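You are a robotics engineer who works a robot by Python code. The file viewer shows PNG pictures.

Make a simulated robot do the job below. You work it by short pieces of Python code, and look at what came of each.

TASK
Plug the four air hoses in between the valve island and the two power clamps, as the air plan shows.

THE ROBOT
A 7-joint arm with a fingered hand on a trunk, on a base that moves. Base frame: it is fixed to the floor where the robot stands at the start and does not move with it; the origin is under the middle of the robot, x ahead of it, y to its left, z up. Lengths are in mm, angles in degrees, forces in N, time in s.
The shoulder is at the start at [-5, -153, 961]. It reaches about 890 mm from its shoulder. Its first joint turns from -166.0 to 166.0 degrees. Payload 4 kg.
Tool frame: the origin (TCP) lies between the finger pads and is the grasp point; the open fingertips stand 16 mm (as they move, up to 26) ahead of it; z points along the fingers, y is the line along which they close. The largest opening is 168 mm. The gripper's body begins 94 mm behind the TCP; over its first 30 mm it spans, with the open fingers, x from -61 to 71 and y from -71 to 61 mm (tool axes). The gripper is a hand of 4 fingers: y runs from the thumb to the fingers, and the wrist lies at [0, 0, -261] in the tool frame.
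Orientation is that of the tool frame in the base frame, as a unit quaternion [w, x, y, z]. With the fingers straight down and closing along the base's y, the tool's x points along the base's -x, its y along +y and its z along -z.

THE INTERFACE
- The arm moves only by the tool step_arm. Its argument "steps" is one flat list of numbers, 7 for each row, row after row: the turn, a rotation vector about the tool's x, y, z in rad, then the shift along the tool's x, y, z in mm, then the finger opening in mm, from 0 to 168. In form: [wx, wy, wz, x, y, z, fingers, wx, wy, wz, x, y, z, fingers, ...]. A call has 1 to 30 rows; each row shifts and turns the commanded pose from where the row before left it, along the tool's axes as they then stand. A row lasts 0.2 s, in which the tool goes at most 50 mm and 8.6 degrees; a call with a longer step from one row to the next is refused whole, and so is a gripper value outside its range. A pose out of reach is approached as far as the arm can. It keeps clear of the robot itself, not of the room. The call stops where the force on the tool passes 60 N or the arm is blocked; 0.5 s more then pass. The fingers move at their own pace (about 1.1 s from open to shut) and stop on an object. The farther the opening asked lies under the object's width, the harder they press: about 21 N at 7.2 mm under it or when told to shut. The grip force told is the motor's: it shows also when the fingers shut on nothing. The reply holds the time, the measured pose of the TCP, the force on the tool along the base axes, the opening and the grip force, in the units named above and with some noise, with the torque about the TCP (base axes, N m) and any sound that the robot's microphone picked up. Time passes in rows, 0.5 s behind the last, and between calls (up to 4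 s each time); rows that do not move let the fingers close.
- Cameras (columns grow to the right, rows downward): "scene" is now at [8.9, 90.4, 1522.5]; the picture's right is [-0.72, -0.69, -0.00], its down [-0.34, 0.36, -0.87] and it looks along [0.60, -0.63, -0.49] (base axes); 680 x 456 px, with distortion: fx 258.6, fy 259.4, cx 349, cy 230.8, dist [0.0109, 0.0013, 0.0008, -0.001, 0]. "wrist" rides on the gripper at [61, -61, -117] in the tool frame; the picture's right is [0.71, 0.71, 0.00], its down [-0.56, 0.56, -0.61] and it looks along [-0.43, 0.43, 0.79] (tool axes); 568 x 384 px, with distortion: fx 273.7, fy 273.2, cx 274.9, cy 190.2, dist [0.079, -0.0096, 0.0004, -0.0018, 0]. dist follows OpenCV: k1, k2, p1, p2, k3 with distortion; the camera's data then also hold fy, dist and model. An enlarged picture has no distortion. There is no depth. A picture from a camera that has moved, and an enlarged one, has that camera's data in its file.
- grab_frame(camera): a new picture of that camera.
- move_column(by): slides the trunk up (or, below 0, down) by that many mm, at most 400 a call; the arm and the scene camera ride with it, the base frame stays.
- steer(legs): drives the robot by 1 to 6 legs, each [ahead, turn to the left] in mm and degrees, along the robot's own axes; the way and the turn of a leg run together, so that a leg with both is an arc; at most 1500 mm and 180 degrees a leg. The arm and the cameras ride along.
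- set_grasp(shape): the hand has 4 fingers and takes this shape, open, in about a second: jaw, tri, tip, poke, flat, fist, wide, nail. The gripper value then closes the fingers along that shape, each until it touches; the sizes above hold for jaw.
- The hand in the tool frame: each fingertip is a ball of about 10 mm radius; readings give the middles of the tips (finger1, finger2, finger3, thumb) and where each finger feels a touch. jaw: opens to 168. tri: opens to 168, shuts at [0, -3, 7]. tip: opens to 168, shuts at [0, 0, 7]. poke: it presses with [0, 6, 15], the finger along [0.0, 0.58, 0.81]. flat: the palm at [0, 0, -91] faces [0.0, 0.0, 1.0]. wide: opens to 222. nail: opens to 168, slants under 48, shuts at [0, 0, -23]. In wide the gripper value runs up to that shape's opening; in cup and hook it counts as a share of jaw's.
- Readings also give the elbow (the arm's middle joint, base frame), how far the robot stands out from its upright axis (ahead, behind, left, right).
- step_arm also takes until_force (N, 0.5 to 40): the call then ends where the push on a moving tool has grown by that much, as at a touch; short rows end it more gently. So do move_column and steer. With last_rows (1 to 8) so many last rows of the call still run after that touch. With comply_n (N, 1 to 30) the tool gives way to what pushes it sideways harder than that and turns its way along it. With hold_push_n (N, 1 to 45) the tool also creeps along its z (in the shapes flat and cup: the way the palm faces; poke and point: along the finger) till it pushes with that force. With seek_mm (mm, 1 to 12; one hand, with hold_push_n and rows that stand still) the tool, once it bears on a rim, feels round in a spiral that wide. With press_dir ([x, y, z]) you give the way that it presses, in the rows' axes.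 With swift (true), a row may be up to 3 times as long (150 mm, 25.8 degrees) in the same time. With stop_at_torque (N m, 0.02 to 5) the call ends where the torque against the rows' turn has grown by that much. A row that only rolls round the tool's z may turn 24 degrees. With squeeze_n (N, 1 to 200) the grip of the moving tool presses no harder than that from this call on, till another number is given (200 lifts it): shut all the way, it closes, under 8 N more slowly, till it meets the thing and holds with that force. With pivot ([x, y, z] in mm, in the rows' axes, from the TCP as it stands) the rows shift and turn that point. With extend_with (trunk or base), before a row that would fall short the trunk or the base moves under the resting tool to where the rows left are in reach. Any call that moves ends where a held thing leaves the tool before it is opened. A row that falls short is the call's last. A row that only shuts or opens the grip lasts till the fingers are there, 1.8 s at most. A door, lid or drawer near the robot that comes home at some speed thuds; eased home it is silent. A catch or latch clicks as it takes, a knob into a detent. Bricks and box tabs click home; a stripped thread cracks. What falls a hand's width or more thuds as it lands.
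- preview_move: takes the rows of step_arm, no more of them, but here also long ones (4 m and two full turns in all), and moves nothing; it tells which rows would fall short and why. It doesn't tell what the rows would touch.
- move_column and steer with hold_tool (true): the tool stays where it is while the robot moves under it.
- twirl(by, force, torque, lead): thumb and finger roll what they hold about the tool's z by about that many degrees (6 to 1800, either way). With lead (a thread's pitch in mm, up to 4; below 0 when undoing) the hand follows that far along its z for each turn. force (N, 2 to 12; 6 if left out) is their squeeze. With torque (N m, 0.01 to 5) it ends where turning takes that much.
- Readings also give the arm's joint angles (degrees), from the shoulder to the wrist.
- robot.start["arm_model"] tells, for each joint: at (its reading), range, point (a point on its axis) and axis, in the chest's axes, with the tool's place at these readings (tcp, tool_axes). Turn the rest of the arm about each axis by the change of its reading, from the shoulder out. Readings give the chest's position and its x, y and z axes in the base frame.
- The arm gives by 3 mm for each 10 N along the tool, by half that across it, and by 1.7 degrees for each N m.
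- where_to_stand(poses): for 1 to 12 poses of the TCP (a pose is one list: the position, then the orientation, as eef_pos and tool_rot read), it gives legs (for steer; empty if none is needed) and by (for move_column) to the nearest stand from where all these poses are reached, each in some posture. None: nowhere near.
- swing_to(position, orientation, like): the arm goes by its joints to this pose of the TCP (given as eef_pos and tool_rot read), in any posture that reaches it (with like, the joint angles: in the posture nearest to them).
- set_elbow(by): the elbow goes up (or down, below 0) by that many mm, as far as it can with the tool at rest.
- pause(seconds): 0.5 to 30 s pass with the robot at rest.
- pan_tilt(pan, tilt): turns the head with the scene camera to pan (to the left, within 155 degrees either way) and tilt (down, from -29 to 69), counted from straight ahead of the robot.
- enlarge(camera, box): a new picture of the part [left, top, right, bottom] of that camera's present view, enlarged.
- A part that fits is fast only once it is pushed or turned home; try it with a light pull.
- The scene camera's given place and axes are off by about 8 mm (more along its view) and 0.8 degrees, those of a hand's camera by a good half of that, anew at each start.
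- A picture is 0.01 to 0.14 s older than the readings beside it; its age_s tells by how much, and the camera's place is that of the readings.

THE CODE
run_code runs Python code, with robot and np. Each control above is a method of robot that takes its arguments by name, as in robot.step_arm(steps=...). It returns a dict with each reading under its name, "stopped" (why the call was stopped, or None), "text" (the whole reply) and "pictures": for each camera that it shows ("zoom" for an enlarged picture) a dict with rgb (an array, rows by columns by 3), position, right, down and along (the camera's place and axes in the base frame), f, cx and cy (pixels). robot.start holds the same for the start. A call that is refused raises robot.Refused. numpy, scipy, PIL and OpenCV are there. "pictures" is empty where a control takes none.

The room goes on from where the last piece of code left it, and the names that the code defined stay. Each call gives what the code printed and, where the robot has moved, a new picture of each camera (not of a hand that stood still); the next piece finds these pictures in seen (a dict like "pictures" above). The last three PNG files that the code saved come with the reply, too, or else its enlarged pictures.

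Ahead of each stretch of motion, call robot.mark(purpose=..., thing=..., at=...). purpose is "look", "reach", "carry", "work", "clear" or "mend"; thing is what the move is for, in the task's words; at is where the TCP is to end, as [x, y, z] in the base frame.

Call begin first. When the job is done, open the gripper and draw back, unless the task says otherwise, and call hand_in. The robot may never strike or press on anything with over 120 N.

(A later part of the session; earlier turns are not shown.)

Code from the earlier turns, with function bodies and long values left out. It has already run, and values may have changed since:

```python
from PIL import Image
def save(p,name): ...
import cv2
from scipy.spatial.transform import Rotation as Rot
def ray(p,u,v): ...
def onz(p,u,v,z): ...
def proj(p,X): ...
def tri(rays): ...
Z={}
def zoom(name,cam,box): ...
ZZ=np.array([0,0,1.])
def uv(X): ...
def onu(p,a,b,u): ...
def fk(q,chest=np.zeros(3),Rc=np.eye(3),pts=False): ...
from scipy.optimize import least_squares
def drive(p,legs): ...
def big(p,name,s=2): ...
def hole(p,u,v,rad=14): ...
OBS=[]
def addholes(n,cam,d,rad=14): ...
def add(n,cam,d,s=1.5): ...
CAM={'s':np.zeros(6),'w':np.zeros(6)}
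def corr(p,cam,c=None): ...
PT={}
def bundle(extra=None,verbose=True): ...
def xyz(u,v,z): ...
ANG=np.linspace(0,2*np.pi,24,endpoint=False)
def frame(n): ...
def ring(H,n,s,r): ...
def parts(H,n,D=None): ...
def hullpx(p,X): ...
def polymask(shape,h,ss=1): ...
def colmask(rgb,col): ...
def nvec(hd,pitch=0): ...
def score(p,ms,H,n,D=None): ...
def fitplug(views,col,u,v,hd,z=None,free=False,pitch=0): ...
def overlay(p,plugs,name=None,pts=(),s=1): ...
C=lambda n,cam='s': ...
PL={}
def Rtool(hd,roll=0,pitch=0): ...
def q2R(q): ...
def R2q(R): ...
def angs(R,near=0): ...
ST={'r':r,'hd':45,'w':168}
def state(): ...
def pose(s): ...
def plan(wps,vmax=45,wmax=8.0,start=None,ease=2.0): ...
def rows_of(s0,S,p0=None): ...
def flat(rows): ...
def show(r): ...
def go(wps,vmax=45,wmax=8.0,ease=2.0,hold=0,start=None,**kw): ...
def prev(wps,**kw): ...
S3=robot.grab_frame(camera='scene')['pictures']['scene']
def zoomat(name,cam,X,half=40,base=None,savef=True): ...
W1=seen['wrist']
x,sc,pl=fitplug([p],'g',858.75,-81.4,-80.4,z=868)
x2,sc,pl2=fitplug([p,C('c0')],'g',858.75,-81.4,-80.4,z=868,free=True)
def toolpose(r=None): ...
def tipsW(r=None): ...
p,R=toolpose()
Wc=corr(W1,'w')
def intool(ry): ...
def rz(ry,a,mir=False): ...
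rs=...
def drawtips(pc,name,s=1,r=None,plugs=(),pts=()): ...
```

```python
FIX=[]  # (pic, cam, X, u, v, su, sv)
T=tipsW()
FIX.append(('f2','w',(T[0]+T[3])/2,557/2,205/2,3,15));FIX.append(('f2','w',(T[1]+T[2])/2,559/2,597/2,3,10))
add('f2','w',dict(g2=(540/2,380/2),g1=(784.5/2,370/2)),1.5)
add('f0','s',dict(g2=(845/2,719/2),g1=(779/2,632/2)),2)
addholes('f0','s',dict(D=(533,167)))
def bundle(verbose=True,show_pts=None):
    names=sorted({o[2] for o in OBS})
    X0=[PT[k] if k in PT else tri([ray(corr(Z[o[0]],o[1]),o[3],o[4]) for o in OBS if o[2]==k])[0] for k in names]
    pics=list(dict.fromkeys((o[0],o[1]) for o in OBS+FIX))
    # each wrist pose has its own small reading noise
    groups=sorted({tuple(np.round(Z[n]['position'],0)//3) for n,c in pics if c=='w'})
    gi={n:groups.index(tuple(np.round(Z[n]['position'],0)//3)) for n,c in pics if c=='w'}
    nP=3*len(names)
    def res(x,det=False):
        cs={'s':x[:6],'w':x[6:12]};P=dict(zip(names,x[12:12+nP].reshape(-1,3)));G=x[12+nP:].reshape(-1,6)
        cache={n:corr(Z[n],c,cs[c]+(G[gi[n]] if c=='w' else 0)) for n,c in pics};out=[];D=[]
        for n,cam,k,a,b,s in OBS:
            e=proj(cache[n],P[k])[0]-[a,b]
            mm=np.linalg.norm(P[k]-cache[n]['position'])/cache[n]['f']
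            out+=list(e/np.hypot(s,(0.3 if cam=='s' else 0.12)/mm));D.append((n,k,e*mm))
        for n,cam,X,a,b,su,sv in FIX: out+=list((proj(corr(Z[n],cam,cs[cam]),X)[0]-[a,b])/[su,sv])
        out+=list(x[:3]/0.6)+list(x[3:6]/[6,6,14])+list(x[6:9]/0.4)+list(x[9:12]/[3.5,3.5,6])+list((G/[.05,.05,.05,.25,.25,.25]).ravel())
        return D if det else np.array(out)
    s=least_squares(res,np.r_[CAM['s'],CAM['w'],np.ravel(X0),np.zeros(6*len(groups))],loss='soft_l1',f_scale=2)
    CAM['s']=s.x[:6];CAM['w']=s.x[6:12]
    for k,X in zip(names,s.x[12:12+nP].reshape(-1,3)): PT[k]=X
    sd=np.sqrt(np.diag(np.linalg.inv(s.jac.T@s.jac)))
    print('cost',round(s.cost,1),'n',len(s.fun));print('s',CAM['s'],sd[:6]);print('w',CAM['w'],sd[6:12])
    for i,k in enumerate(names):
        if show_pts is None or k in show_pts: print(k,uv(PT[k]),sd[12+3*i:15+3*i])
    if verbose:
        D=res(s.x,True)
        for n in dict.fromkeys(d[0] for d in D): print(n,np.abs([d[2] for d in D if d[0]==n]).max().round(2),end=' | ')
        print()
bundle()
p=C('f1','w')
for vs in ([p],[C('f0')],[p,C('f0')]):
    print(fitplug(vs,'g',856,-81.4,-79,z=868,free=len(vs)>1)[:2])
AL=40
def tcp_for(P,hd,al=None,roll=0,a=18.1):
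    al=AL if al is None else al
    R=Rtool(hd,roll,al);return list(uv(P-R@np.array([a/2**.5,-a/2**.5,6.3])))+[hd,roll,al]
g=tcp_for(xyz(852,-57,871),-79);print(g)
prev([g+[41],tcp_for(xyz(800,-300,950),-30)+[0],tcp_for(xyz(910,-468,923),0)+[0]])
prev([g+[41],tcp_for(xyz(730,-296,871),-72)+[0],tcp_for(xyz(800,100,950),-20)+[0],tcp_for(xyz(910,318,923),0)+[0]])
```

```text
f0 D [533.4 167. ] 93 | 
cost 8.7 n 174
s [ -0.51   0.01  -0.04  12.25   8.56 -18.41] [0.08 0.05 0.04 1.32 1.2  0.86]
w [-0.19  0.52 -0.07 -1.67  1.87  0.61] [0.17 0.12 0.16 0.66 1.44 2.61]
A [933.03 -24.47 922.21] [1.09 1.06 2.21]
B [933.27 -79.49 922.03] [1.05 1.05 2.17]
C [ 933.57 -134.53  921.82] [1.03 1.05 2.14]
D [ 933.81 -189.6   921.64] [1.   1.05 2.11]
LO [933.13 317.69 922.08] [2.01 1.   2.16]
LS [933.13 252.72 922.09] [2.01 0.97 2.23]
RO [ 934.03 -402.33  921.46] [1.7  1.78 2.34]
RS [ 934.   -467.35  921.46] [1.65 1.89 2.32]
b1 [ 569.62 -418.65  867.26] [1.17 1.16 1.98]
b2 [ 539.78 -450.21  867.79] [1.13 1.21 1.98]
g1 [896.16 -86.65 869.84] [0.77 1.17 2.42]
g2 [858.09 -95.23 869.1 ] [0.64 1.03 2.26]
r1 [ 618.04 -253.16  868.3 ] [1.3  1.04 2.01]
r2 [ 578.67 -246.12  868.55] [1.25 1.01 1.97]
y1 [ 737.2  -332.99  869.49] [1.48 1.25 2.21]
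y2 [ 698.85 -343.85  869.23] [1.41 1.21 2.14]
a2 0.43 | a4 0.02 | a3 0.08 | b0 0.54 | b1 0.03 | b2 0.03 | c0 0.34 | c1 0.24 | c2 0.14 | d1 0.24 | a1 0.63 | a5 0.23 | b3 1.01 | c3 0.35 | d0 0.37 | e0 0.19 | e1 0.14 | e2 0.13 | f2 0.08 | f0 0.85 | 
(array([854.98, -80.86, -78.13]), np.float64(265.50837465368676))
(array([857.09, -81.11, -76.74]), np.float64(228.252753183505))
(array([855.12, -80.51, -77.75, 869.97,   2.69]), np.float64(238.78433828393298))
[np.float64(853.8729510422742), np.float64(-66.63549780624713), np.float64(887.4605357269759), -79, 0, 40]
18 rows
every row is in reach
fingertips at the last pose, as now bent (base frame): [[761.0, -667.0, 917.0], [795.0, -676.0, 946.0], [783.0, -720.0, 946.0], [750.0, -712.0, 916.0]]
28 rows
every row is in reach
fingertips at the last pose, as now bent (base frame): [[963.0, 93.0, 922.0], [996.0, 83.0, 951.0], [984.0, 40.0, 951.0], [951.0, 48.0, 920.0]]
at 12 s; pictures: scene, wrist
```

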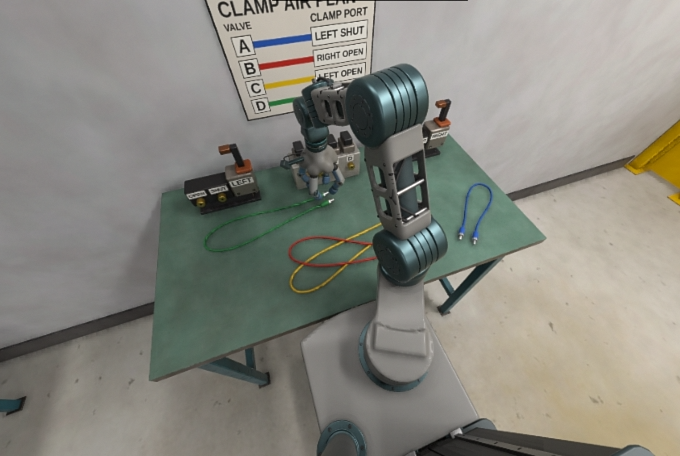

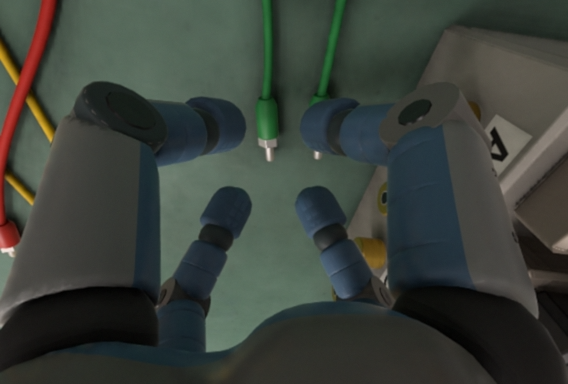

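```python
Hg=xyz(855.3,-81,868);hd=-78.5;Pg=Hg-24*nvec(hd)
r=go([tcp_for(Pg+[0,0,27],hd)+[41]],vmax=30,wmax=7.5)
def look(tag,X,wh=70,sh=35):
    a=zoomat(tag+'w','wrist',X,wh);b=zoomat(tag+'s','scene',X,sh);return a,b
a,b=look('g',[Pg,Pg+[0,0,20]],90)
drawtips(a,'gw.png',1,plugs=[(Hg,nvec(hd))]);drawtips(b,'gs.png',1,plugs=[(Hg,nvec(hd))])
print([uv(t) for t in tipsW()])
```

```text
t 14.0 stop None | uvz [852.89 -68.48 911.7 ] ang [-78.77  -0.59  39.68] | F(uvz) [-0.33 -0.71 -0.4 ] T [ 0.02 -0.    0.  ] | w 41.1 gf 0.1
  tips [[29.6, -0.1, 7.1], [0.0, 29.5, 7.4], [-30.2, 0.8, 7.2], [0.3, -30.3, 6.5]] j [11.8, -53.5, 35.9, 106.5, 53.1, 46.1, 38.4] trunk [-585.0, 5.0]
  > joints allow a turn about the tool's z of: [160.0, -210.0]
[array([871.13, -52.87, 892.99]), array([877.44, -84.65, 919.49]), array([836.78, -93.71, 919.99]), array([829.74, -60.48, 892.71])]
at 14 s; pictures: scene, wrist, gw.png, gs.png
```

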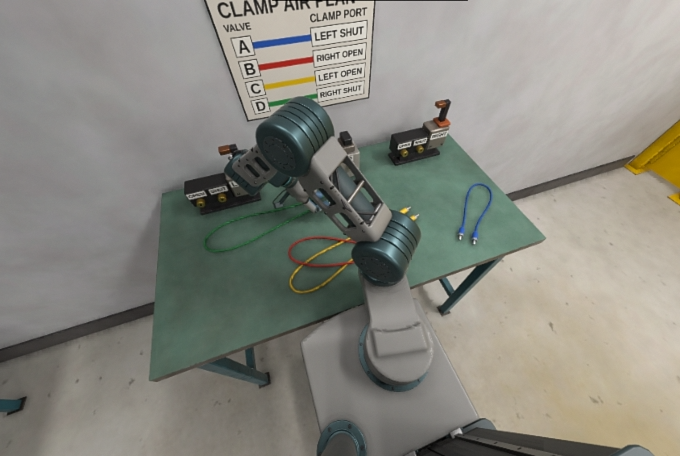

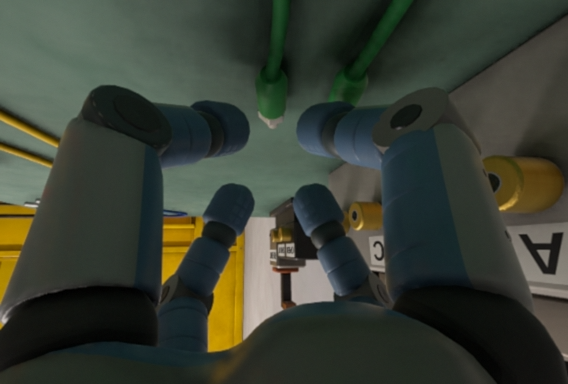

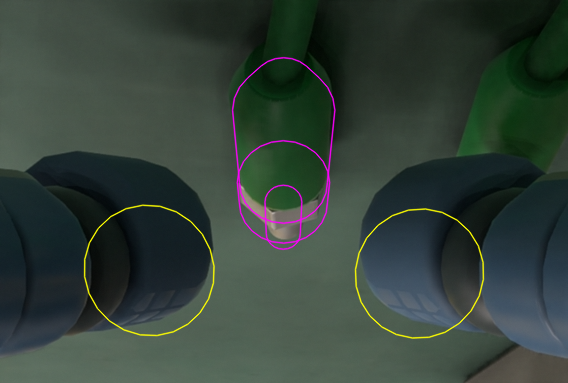

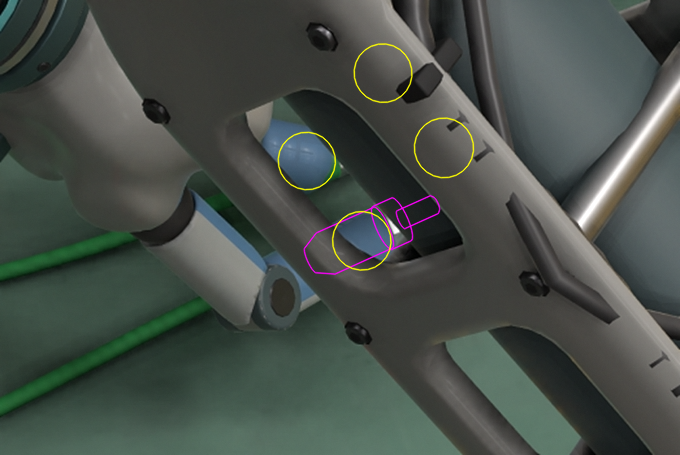

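```python
q=proj(a,Hg+nvec(hd)*14.3)[0];print(q)
add('gw','w',dict(g2=(283,q[1]-10)),2.5)
def shift(d,steps,w=None,**kw):
    """world shift along unit vector d by the listed step lengths"""
    p,R=toolpose();w=ST['w'] if w is None else w;d=R.T@np.array(d,float)
    r=robot.step_arm(steps=flat([[0,0,0,*(d*s),w] for s in steps]),**kw);ST['w']=w;show(r);return r
r=shift(-ZZ,[5,5,4,3,2]+[1.2]*8,until_force=3)
print([uv(t) for t in tipsW()])
```

```text
[282.78 234.51]
t 16.4 stop stopped in row 10: the force on the tool changed by as much as was asked; the commanded pose now lies on the row's line, as far along as the tool got | uvz [853.25 -67.14 890.1 ] ang [-78.49  -0.44  39.56] | F(uvz) [-1.26 -0.34  0.8 ] T [0.03 0.02 0.03] | w 40.0 gf 0.1
  tips [[29.4, -0.2, 6.6], [0.0, 29.5, 7.4], [-30.2, 0.8, 7.2], [0.1, -28.4, 6.8]] j [11.9, -53.6, 38.6, 106.9, 50.5, 44.2, 41.8] trunk [-586.0, 4.0]
  > touch: [-, -, -, [6.7, -30.2, 17.8]]
  > joints allow a turn about the tool's z of: [130.0, -210.0]
  > stopped in row 10: the force on the tool changed by as much as was asked; the commanded pose now lies on the row's line, as far along as the tool got
[array([871.13, -51.22, 871.8 ]), array([877.88, -83.25, 897.8 ]), array([837.24, -92.43, 898.39]), array([831.48, -60.24, 871.91])]
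at 16 s; pictures: scene, wrist
```

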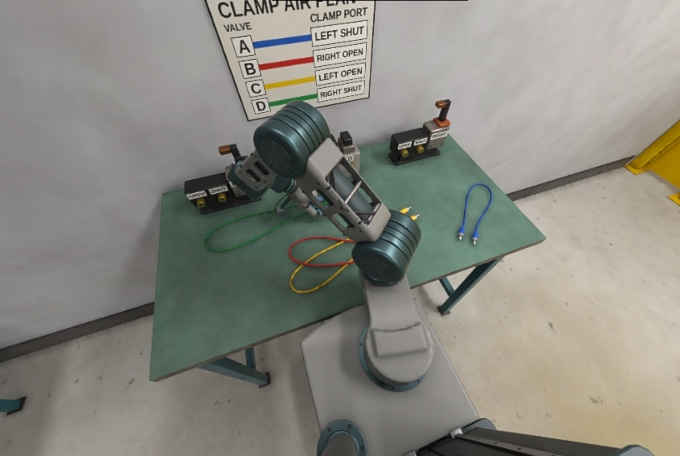

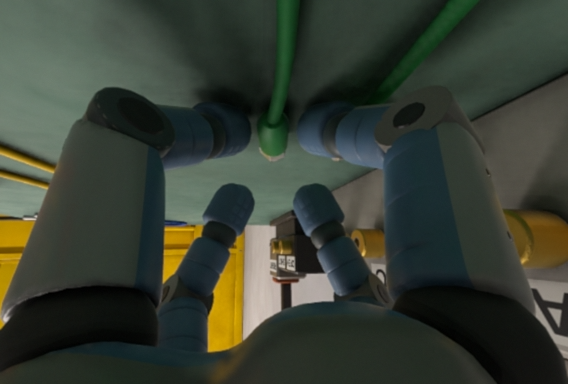

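```python
p,R=toolpose();print('table',uv(p+R@np.array([6.7,-30.2,17.8])))
zoom('pre','wrist',[195,85,355,235])
r=shift(-ZZ,[1.5,0.7,0,0,0],w=0)
print([uv(t) for t in tipsW()])
zoom('post','wrist',[195,85,355,235]);
```

```text
table [835.37 -61.91 859.66]
t 18.0 stop None | uvz [851.99 -67.07 888.3 ] ang [-78.57  -0.36  39.62] | F(uvz) [ 0.87 -1.32  0.4 ] T [ 0.   -0.01 -0.02] | w 15.7 gf 7.5
  tips [[24.9, -0.3, 7.4], [-0.4, 10.7, 7.9], [-11.2, 0.0, 7.1], [-0.1, -19.8, 6.3]] j [11.9, -53.5, 38.9, 106.8, 50.4, 44.0, 42.1] trunk [-586.0, 4.0]
  > mean force: [0.11, 0.05, 0.16]
  > touch: [-, -, -, [6.6, -15.6, 7.7]]
  > joints allow a turn about the tool's z of: [130.0, -210.0]
[array([867.29, -54.72, 871.32]), array([861.37, -76.45, 887.25]), array([846.38, -79.08, 887.84]), array([836.92, -63.32, 874.5 ])]
at 18 s; pictures: scene, wrist, pre.png, post.png
```

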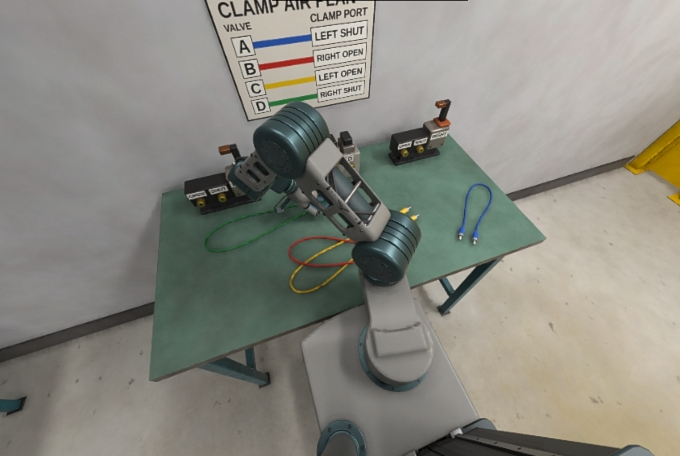

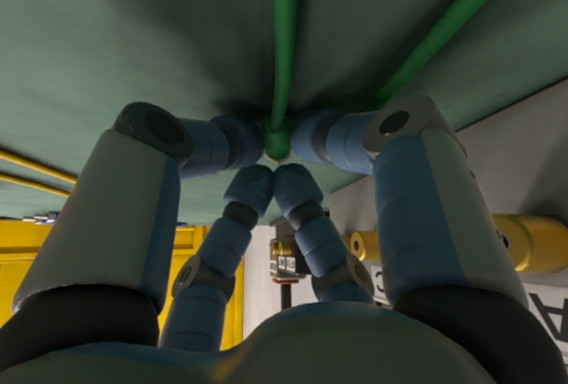

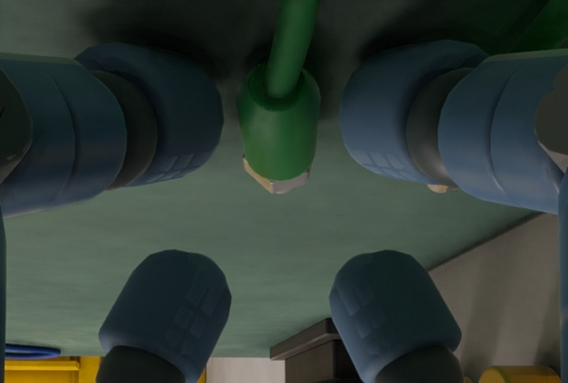

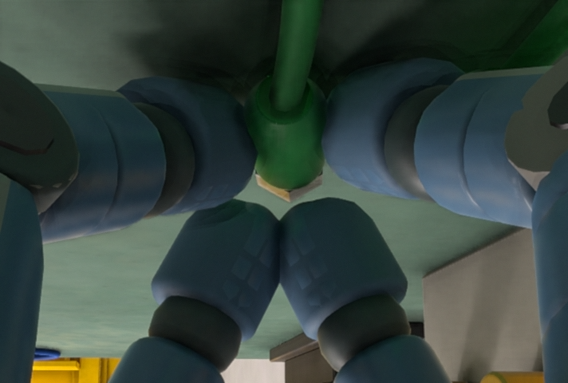

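```python
r=robot.pause(seconds=0.5);show(r)
zoom('post','wrist',[225,100,325,175]);
```

```text
t 18.5 stop None | uvz [852.03 -66.85 888.7 ] ang [-78.57  -0.36  39.62] | F(uvz) [ 0.37 -0.21  1.2 ] T [-0.02 -0.01  0.01] | w 16.2 gf 21.6
  tips [[17.5, 0.1, 4.0], [-0.1, 9.2, 5.6], [-8.6, -0.5, 5.7], [0.1, -15.3, 4.6]] j [11.9, -53.5, 38.9, 106.8, 50.4, 44.1, 42.1] trunk [-586.0, 4.0]
  > mean force: [0.0, 0.04, -0.12]
  > touch: [[16.5, -4.9, 11.3], -, -, [5.1, -14.4, 13.4]]
at 18 s; pictures: scene, wrist, post.png
```

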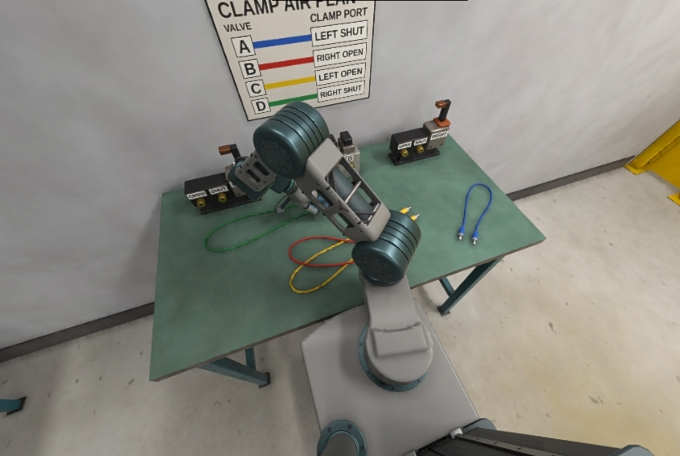

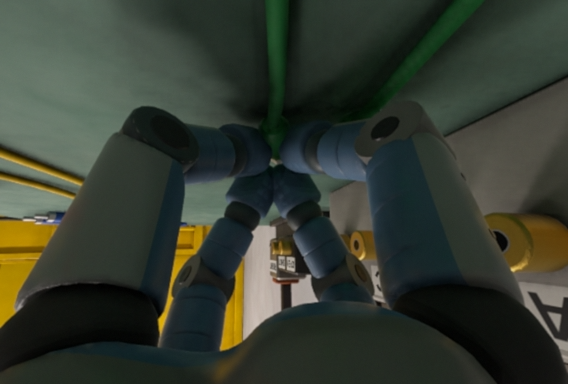

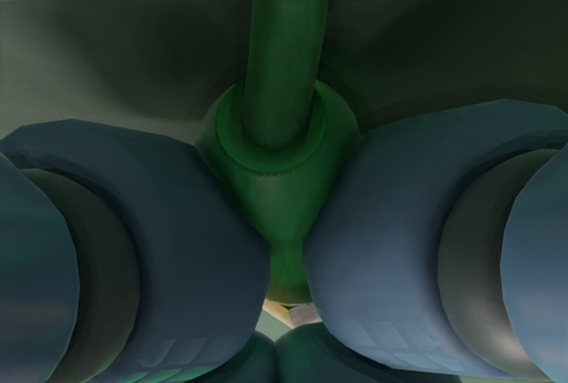

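```python
import re
def touches(r=None):
    r=r or ST['r'];t=r.get('touch');return t
print({k:v for k,v in r.items() if k not in('text','pictures')})
p,R=toolpose()
print('tips',[uv(t) for t in tipsW()])
print('contacts',[uv(p+R@np.array(c)) for c in ([16.5,-4.9,11.3],[5.1,-14.4,13.4])])
bundle(show_pts=['g2','RS','D'],verbose=False)
a=C('post','w')
Hg=PT['g2']-nvec(-78.5)*14.3;print(uv(Hg))
drawtips(a,'post.png',2,plugs=[(Hg,nvec(-78.5))])
overlay(C('pre','w'),[(Hg,nvec(-78.5))],'pre.png',s=2);
```

```text
{'stopped': None, 't': 18.5, 'eef_pos': [805.2, -286.5, 888.7], 'tool_rot': [0.31, 0.88, 0.333, -0.137], 'ft_force': [0.3, -0.3, 1.2], 'mean force': [0.0, 0.04, -0.12], 'ft_torque': [-0.02, 0.0, 0.01], 'width': 16.2, 'grasp_force': 21.6, 'shape': 'jaw', 'fingertips': [[17.5, 0.1, 4.0], [-0.1, 9.2, 5.6], [-8.6, -0.5, 5.7], [0.1, -15.3, 4.6]], 'touch': [[16.5, -4.9, 11.3], None, None, [5.1, -14.4, 13.4]], 'joint angles': [11.9, -53.5, 38.9, 106.8, 50.4, 44.1, 42.1], 'elbow': [631.7, -147.7, 1283.4], 'trunk travel left (down, up)': [-586.0, 4.0], 'robot x, y, heading': [255.8, -145.0, -15.0], 'stands out': [620.0, 259.0, 267.0, 267.0], 'chest position': [253.4, -144.9, 1101.6], 'chest axes': [[0.9662, -0.2577, 0.0], [0.2577, 0.9662, -0.0001], [0.0, 0.0001, 1.0]], 'head pan, tilt': [-19.9, 55.1]}
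tips [array([862.87, -57.54, 877.83]), array([860.08, -74.01, 888.61]), array([847.36, -76.03, 887.93]), array([840.45, -63.67, 878.16])]
contacts [array([859.25, -60.82, 870.39]), array([845.26, -66.13, 869.55])]
cost 10.9 n 182
s [ -0.6   -0.01  -0.08  13.68   9.04 -17.21] [0.07 0.05 0.03 1.11 1.18 0.64]
w [-0.07  0.5  -0.   -1.61  1.24  2.24] [0.16 0.12 0.16 0.65 1.41 2.48]
D [ 933.64 -190.42  918.44] [0.98 0.99 1.47]
RS [ 933.49 -468.02  918.59] [1.61 1.87 1.88]
g2 [858.4  -96.11 865.13] [0.55 0.94 1.31]
[855.55 -82.1  865.13]
at 18 s; pictures: post.png, pre.png
```

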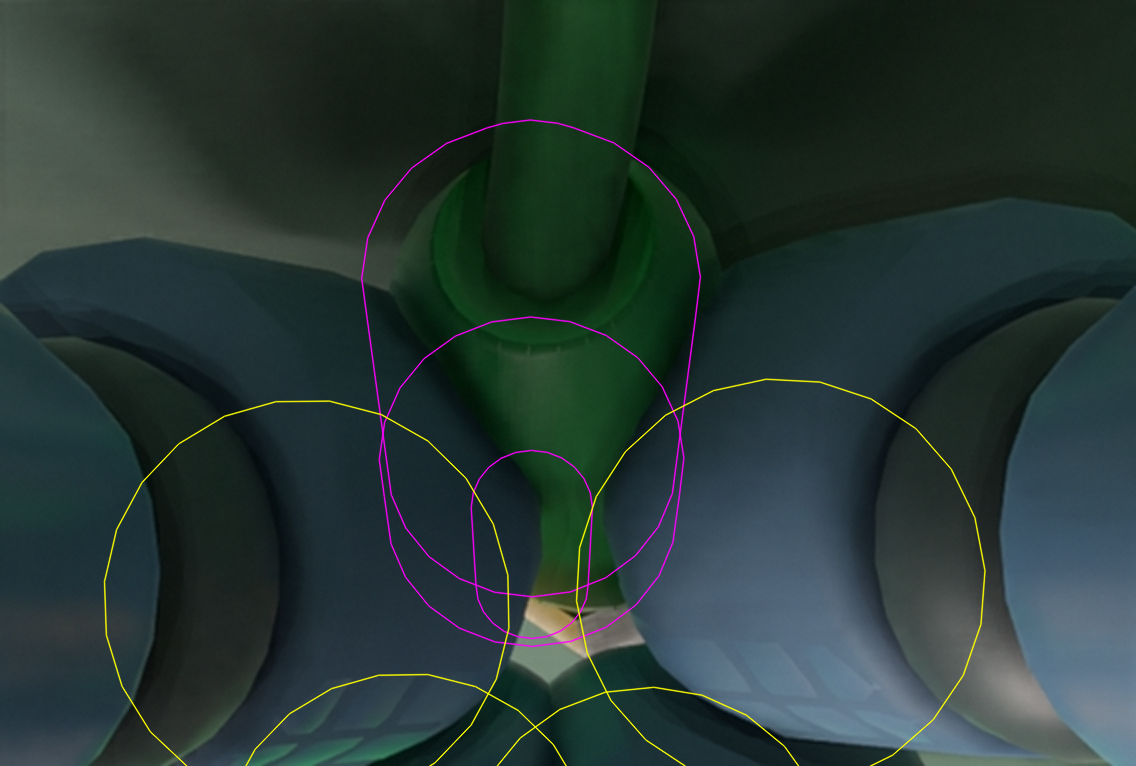

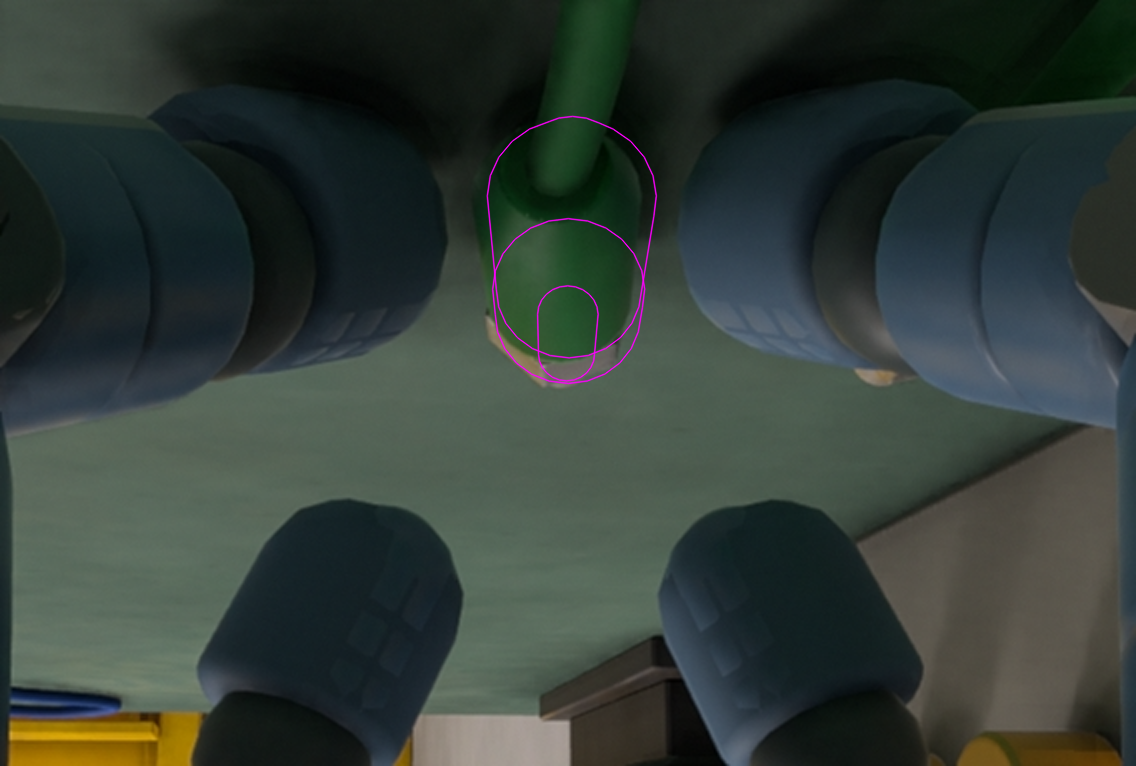

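```python
robot.mark(purpose='mend',thing='green hose, first plug: grip lower',at=[805.2,-286.5,885.5])
r=shift(-ZZ,[0],w=37)
print([uv(t) for t in tipsW()])
r=shift(-ZZ,[1.7,1.6],w=37)
print([uv(t) for t in tipsW()])
zoom('pre','wrist',[215,95,335,180]);
```

```text
t 19.6 stop None | uvz [853.89 -66.04 889.4 ] ang [-78.71  -0.4   39.63] | F(uvz) [ 0.73 -0.01  2.6 ] T [-0.02  0.04 -0.01] | w 37.7 gf 0.1
  tips [[27.7, -0.4, 7.2], [-0.7, 28.1, 7.6], [-27.6, 0.3, 6.0], [0.4, -28.1, 5.9]] j [11.9, -53.5, 38.8, 106.8, 50.4, 44.1, 42.0] trunk [-586.0, 4.0]
  > mean force: [-0.12, -0.36, 2.01]
  > touch: [[28.7, -6.4, 18.1], -, -, [5.9, -28.7, 16.6]]
  > joints allow a turn about the tool's z of: [130.0, -210.0]
[array([870.75, -51.66, 871.29]), array([876.94, -82.28, 896.64]), array([838.74, -88.55, 897.26]), array([832.43, -58.42, 871.9 ])]
t 20.5 stop None | uvz [851.84 -68.04 888.  ] ang [-78.6   -0.43  39.48] | F(uvz) [-1.04  1.17 11.6 ] T [0.09 0.09 0.03] | w 37.7 gf 0.0
  tips [[26.7, 0.1, 5.8], [-0.7, 28.1, 7.6], [-27.6, 0.3, 6.0], [0.6, -27.4, 5.9]] j [11.9, -53.5, 39.0, 106.7, 50.2, 44.0, 42.1] trunk [-586.0, 4.0]
  > touch: [[27.9, -5.8, 17.3], -, -, [6.2, -27.9, 17.1]]
  > joints allow a turn about the tool's z of: [130.0, -210.0]
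[array([868.3 , -53.58, 871.67]), array([874.93, -84.26, 895.19]), array([836.74, -90.61, 895.8 ]), array([831.04, -60.56, 870.75])]
at 21 s; pictures: scene, wrist, pre.png
```

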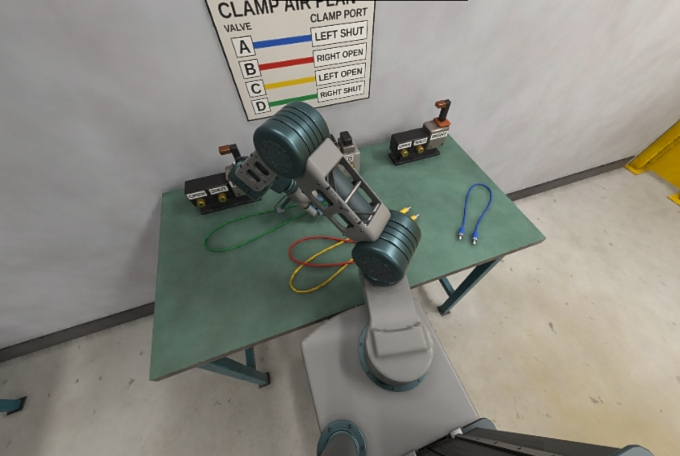

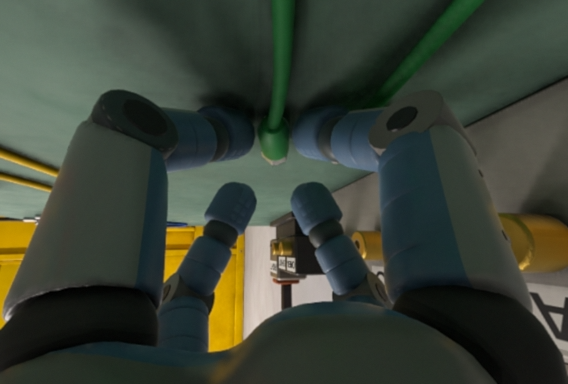

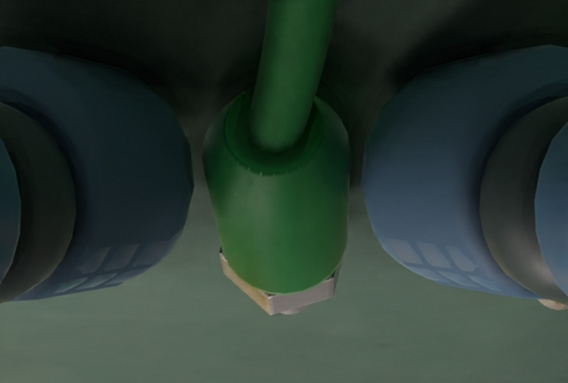

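```python
def contactsW(r=None):
    r=r or ST['r'];p,R=toolpose(r);return [None if c is None else uv(p+R@np.array(c)) for c in r.get('touch',[])]
r=shift(-ZZ,[0.5,0.5,0.5,0,0,0,0,0,0,0],w=0,squeeze_n=12)
print([uv(t) for t in tipsW()],contactsW())
zoom('post','wrist',[215,95,335,180]);
```

```text
t 22.8 stop None | uvz [854.3  -67.58 885.1 ] ang [-78.73  -0.8   39.58] | F(uvz) [1.55 1.56 4.4 ] T [-0.01 -0.01  0.02] | w 20.5 gf 12.2
  tips [[20.1, -0.1, 4.9], [0.0, 7.5, 7.3], [-9.7, -0.1, 6.7], [0.2, -20.6, 4.1]] j [12.0, -53.5, 39.5, 106.8, 49.9, 43.4, 42.5] trunk [-586.0, 4.0]
  > mean force: [0.77, 1.42, 7.09]
  > touch: [[16.3, -6.5, 6.1], -, -, [4.4, -16.2, 4.4]]
  > joints allow a turn about the tool's z of: [130.0, -210.0]
[array([866.67, -56.95, 872.37]), array([861.3 , -75.05, 882.91]), array([849.47, -78.3 , 884.19]), array([838.53, -61.96, 872.41])] [array([859.5 , -57.78, 870.2 ]), None, None, array([844.55, -61.01, 872.34])]
at 23 s; pictures: scene, wrist, post.png
```

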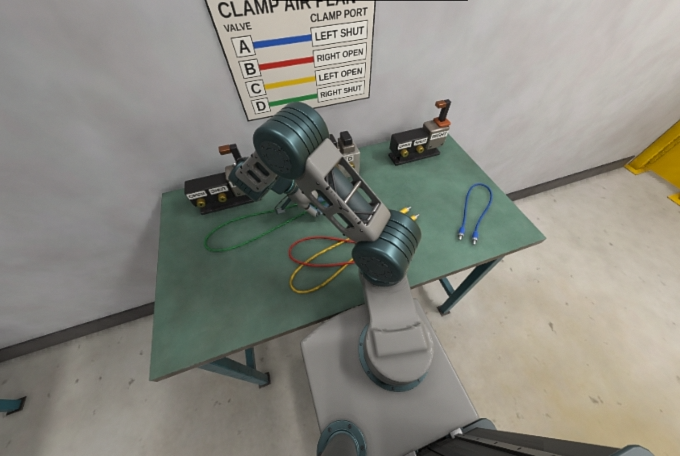

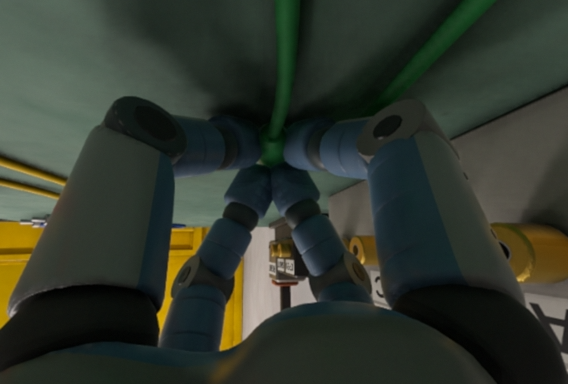

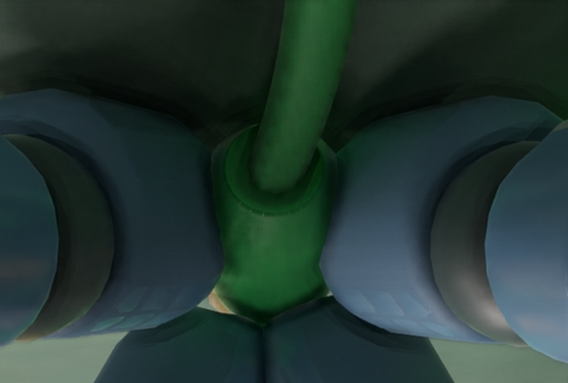

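```python
def mark(purpose,thing,s): robot.mark(purpose=purpose,thing=thing,at=[float(x) for x in xyz(*s[:3])])
mark('carry','green hose to RIGHT SHUT',[905,-468,935])
s=state()
r=go([[852,-69,905,-78.5,0,40,0],[840,-130,960,-68,0,40,0]],vmax=30)
print([uv(t) for t in tipsW()],contactsW())
zoom('post','wrist',[215,95,335,180]);
```

```text
t 24.1 stop stopped in row 5: the held thing left the tool; the commanded pose is now the measured one | uvz [841.7  -91.49 940.5 ] ang [-73.39   0.4   40.06] | F(uvz) [ 0.82  0.43 -0.1 ] T [-0.03 -0.02  0.02] | w 9.3 gf 0.1
  tips [[16.1, -0.2, 6.7], [-0.1, 9.9, 7.7], [-12.0, 0.2, 9.1], [-0.4, -18.6, 6.4]] j [14.0, -55.6, 27.0, 114.7, 53.6, 44.0, 33.5] trunk [-586.0, 4.0]
  > joints allow a turn about the tool's z of: [140.0, -200.0]
  > stopped in row 5: the held thing left the tool; the commanded pose is now the measured one
[array([851.15, -84.02, 927.89]), array([851.26, -99.49, 939.12]), array([ 837.19, -105.8 ,  939.13]), array([827.12, -89.8 , 927.39])] []
at 24 s; pictures: scene, wrist, post.png
```

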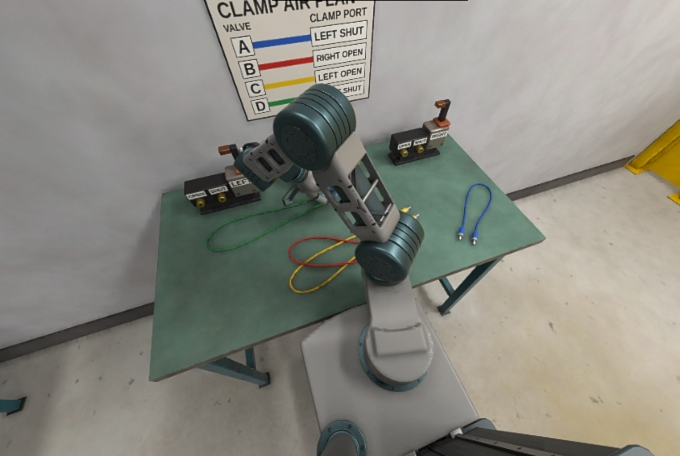

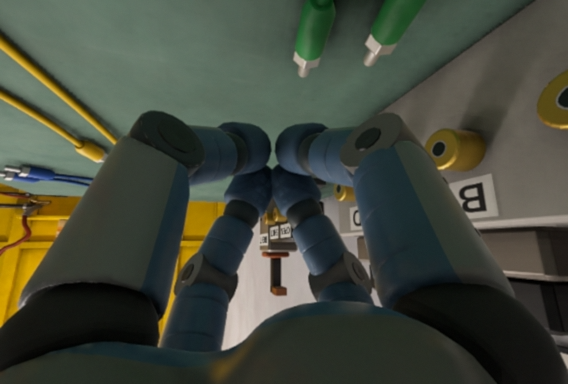

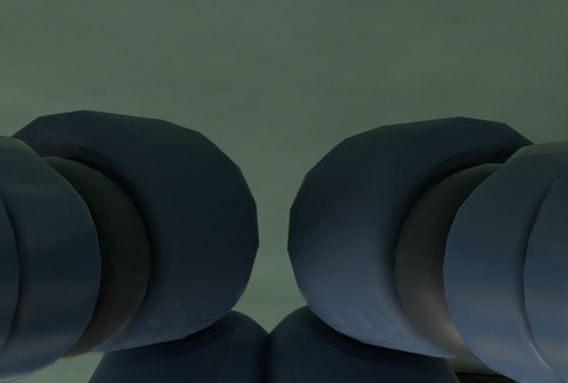

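```python
zoom('k0','wrist',[270,0,440,110]);a=C('k0','w')
for g0 in [(856,-81,-79),(896,-73,-81)]:
    x,sc,pl=fitplug([a],'g',*g0,z=867.5);print(x,sc);PL['g2' if g0[0]<880 else 'g1']=pl
overlay(a,[PL['g1'],PL['g2']],'k0.png',s=2)
zoom('k1','wrist',[200,110,350,240]);big(Z['k1'],'k1.png')
im=Image.fromarray(Z['f0']['rgb']).crop((260,170,520,380)).resize((1040,840),Image.LANCZOS);im.save('k2.png')
```

```text
[859.1  -92.46 -76.81] 88.28371565438789
[891.84 -71.31 -75.46] 72.38114711502865
at 24 s; pictures: k0.png, k1.png, k2.png
```

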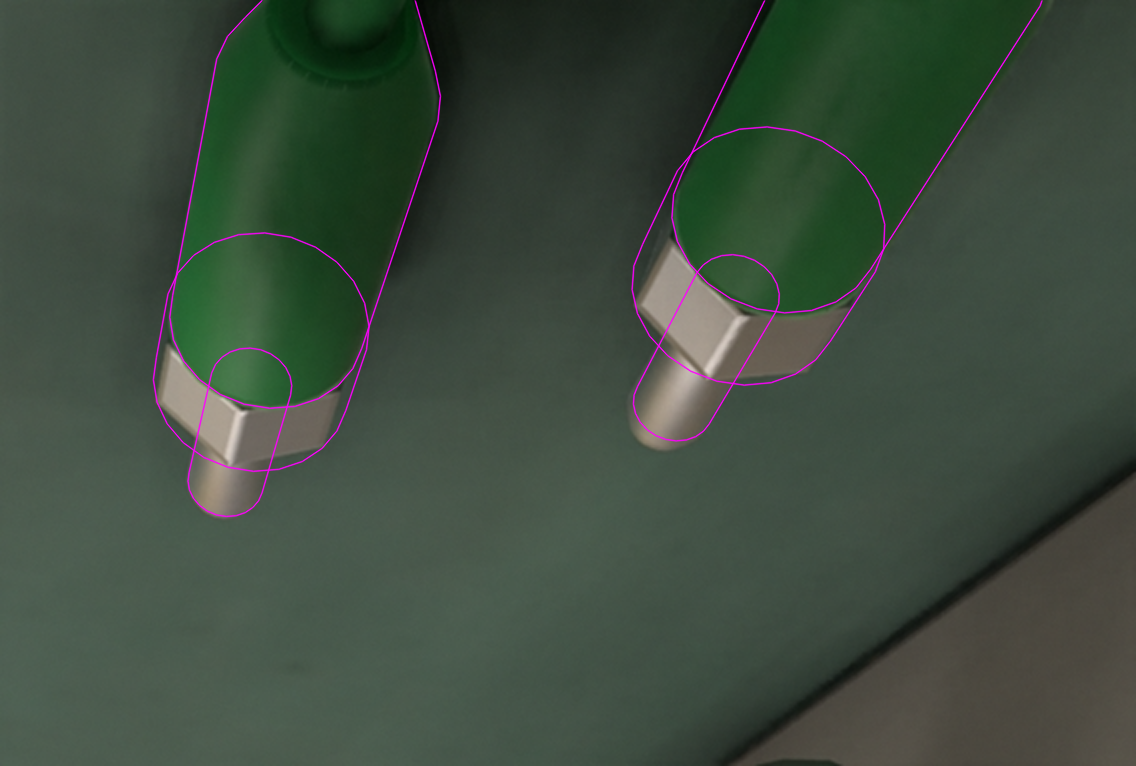

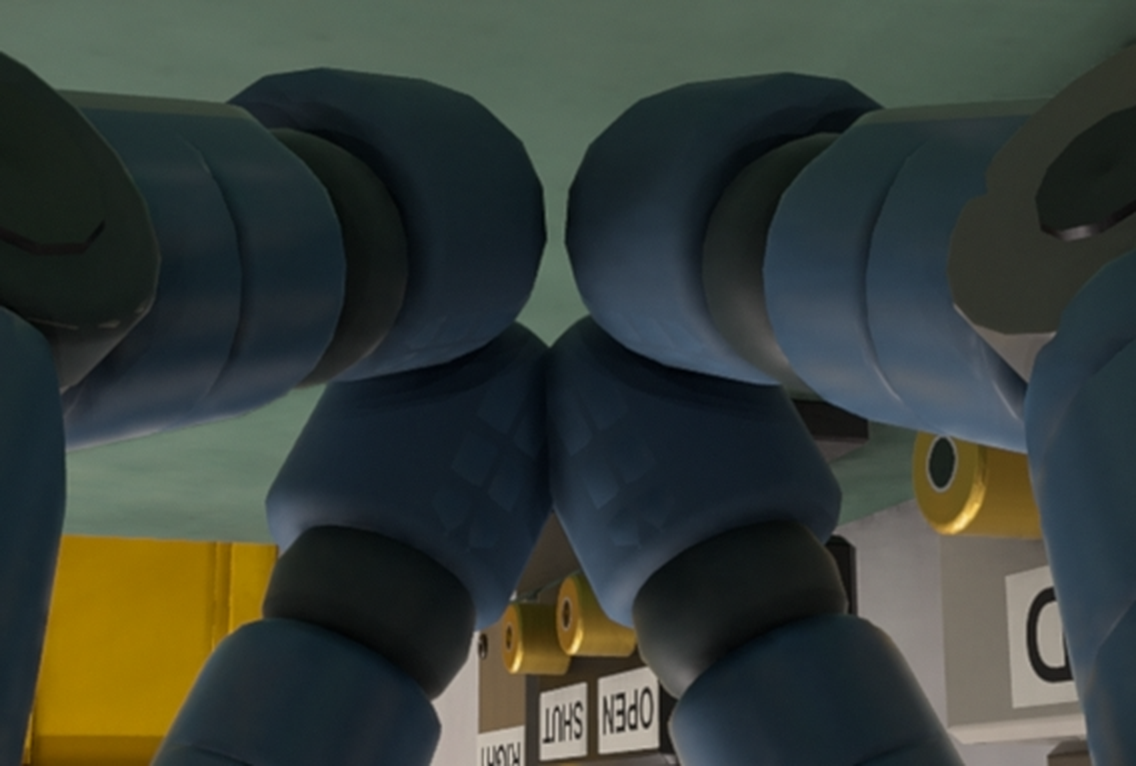

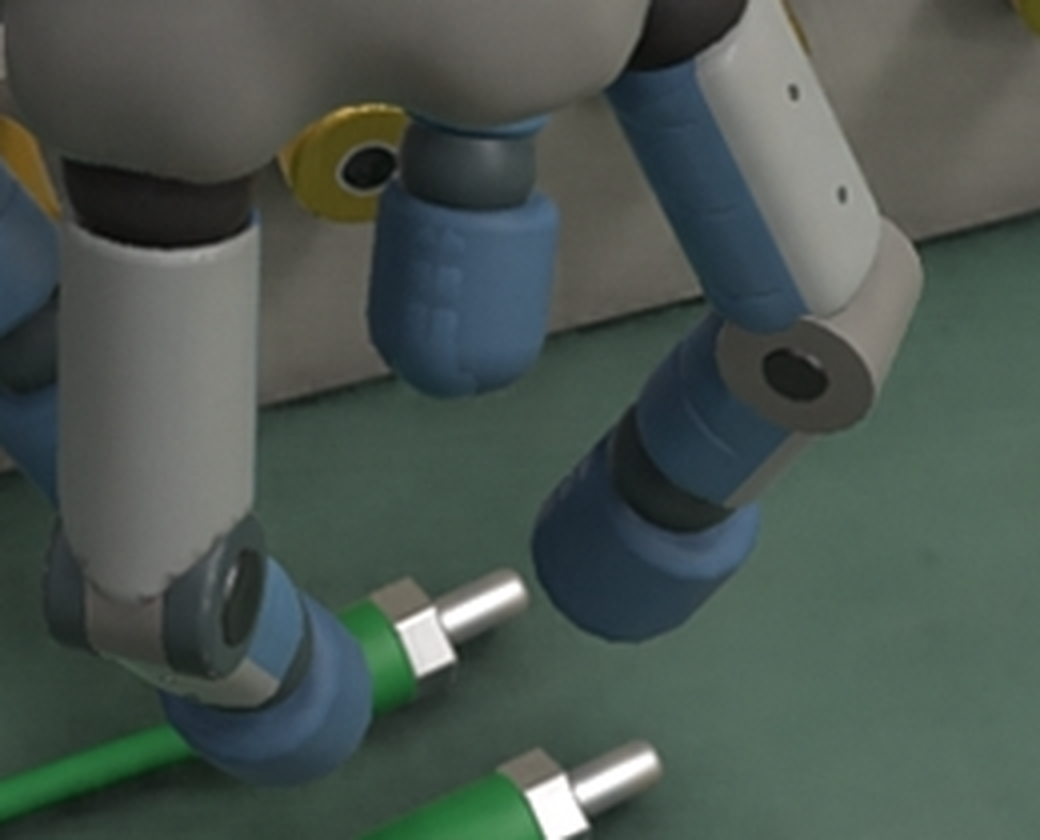

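```python
mark('mend','green hose, first plug: grip anew with the nails',[800,-80,985])
r=go([[800,-80,985,-45,0,0,20]],vmax=35,squeeze_n=200)
r=robot.set_grasp(shape='nail');ST['w']=168;show(r)
```

```text
t 26.5 stop None | uvz [800.74 -81.73 986.7 ] ang [-44.92  -0.13   0.1 ] | F(uvz) [ 0.46  0.23 -0.3 ] T [-0.01 -0.01  0.02] | w 19.3 gf 0.0
  tips [[19.3, -0.2, 7.5], [0.5, 19.9, 7.5], [-19.3, -0.2, 6.9], [-0.3, -20.2, 7.8]] j [34.6, -49.2, 6.4, 113.5, 0.0, 59.9, 14.7] trunk [-586.0, 4.0]
  > joints allow a turn about the tool's z of: [170.0, -190.0]
t 27.4 stop None | uvz [800.83 -81.7  986.7 ] ang [-45.01  -0.13   0.1 ] | F(uvz) [ 0.69 -0.64  0.1 ] T [ 0.01 -0.04  0.  ] | w 167.6 gf 0.1
  tips [[118.8, -0.4, -8.1], [0.2, 90.7, 8.4], [-119.4, 0.3, -8.2], [0.1, -91.3, 7.3]] j [34.6, -49.2, 6.5, 113.4, 0.0, 59.9, 14.8] trunk [-586.0, 4.0]
at 27 s; pictures: scene, wrist
```

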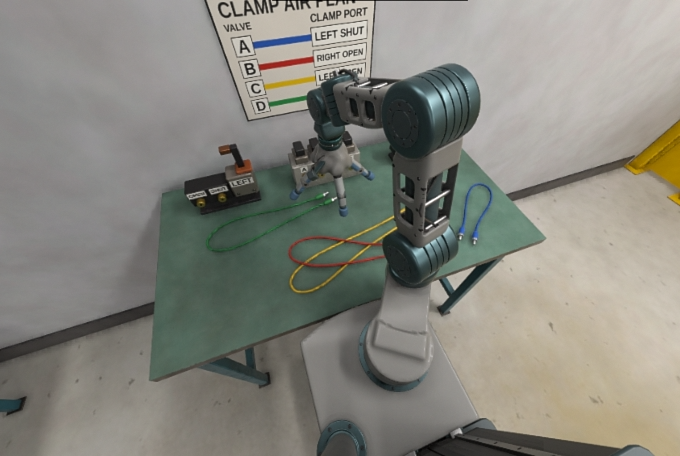

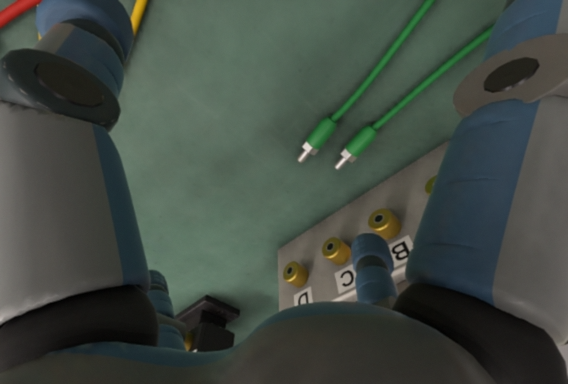

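```python
zoom('m0','wrist',[270,190,420,295]);a=C('m0','w')
for k in 'BCD':
    q=proj(a,PT[k])[0];print(k,q)
zoom('m1','wrist',[280,95,400,185]);a=C('m1','w')
for g0 in [(859,-92,-77),(892,-71,-76)]:
    x,sc,pl=fitplug([a,C('k0','w')],'g',*g0,z=867.5,free=True);print(x,sc);PL['g2' if g0[0]<880 else 'g1']=pl
r=shift(ZZ,[0],w=28)
zoom('m2','scene',[270,130,400,230]);
```

```text
B [407.25 101.02]
C [233.15 204.3 ]
D [ 86.41 291.29]
[860.43 -94.89 -76.61 865.46   0.72] 204.00804748254671
[894.   -74.06 -77.87 865.36   3.12] 220.89323533831617
t 30.4 stop None | uvz [800.93 -81.67 986.7 ] ang [-45.01  -0.13   0.1 ] | F(uvz) [-0.07 -0.12  0.3 ] T [-0.03  0.02 -0.01] | w 28.0 gf 0.1
  tips [[124.1, 0.2, -13.4], [-1.2, 23.6, -23.3], [-123.4, -0.6, -12.9], [0.1, -22.1, -22.8]] j [34.6, -49.2, 6.5, 113.4, 0.0, 59.9, 14.8] trunk [-586.0, 4.0]
  > mean force: [0.06, 0.06, 0.08]
  > joints allow a turn about the tool's z of: [170.0, -190.0]
at 30 s; pictures: scene, wrist, m0.png, m1.png, m2.png
```

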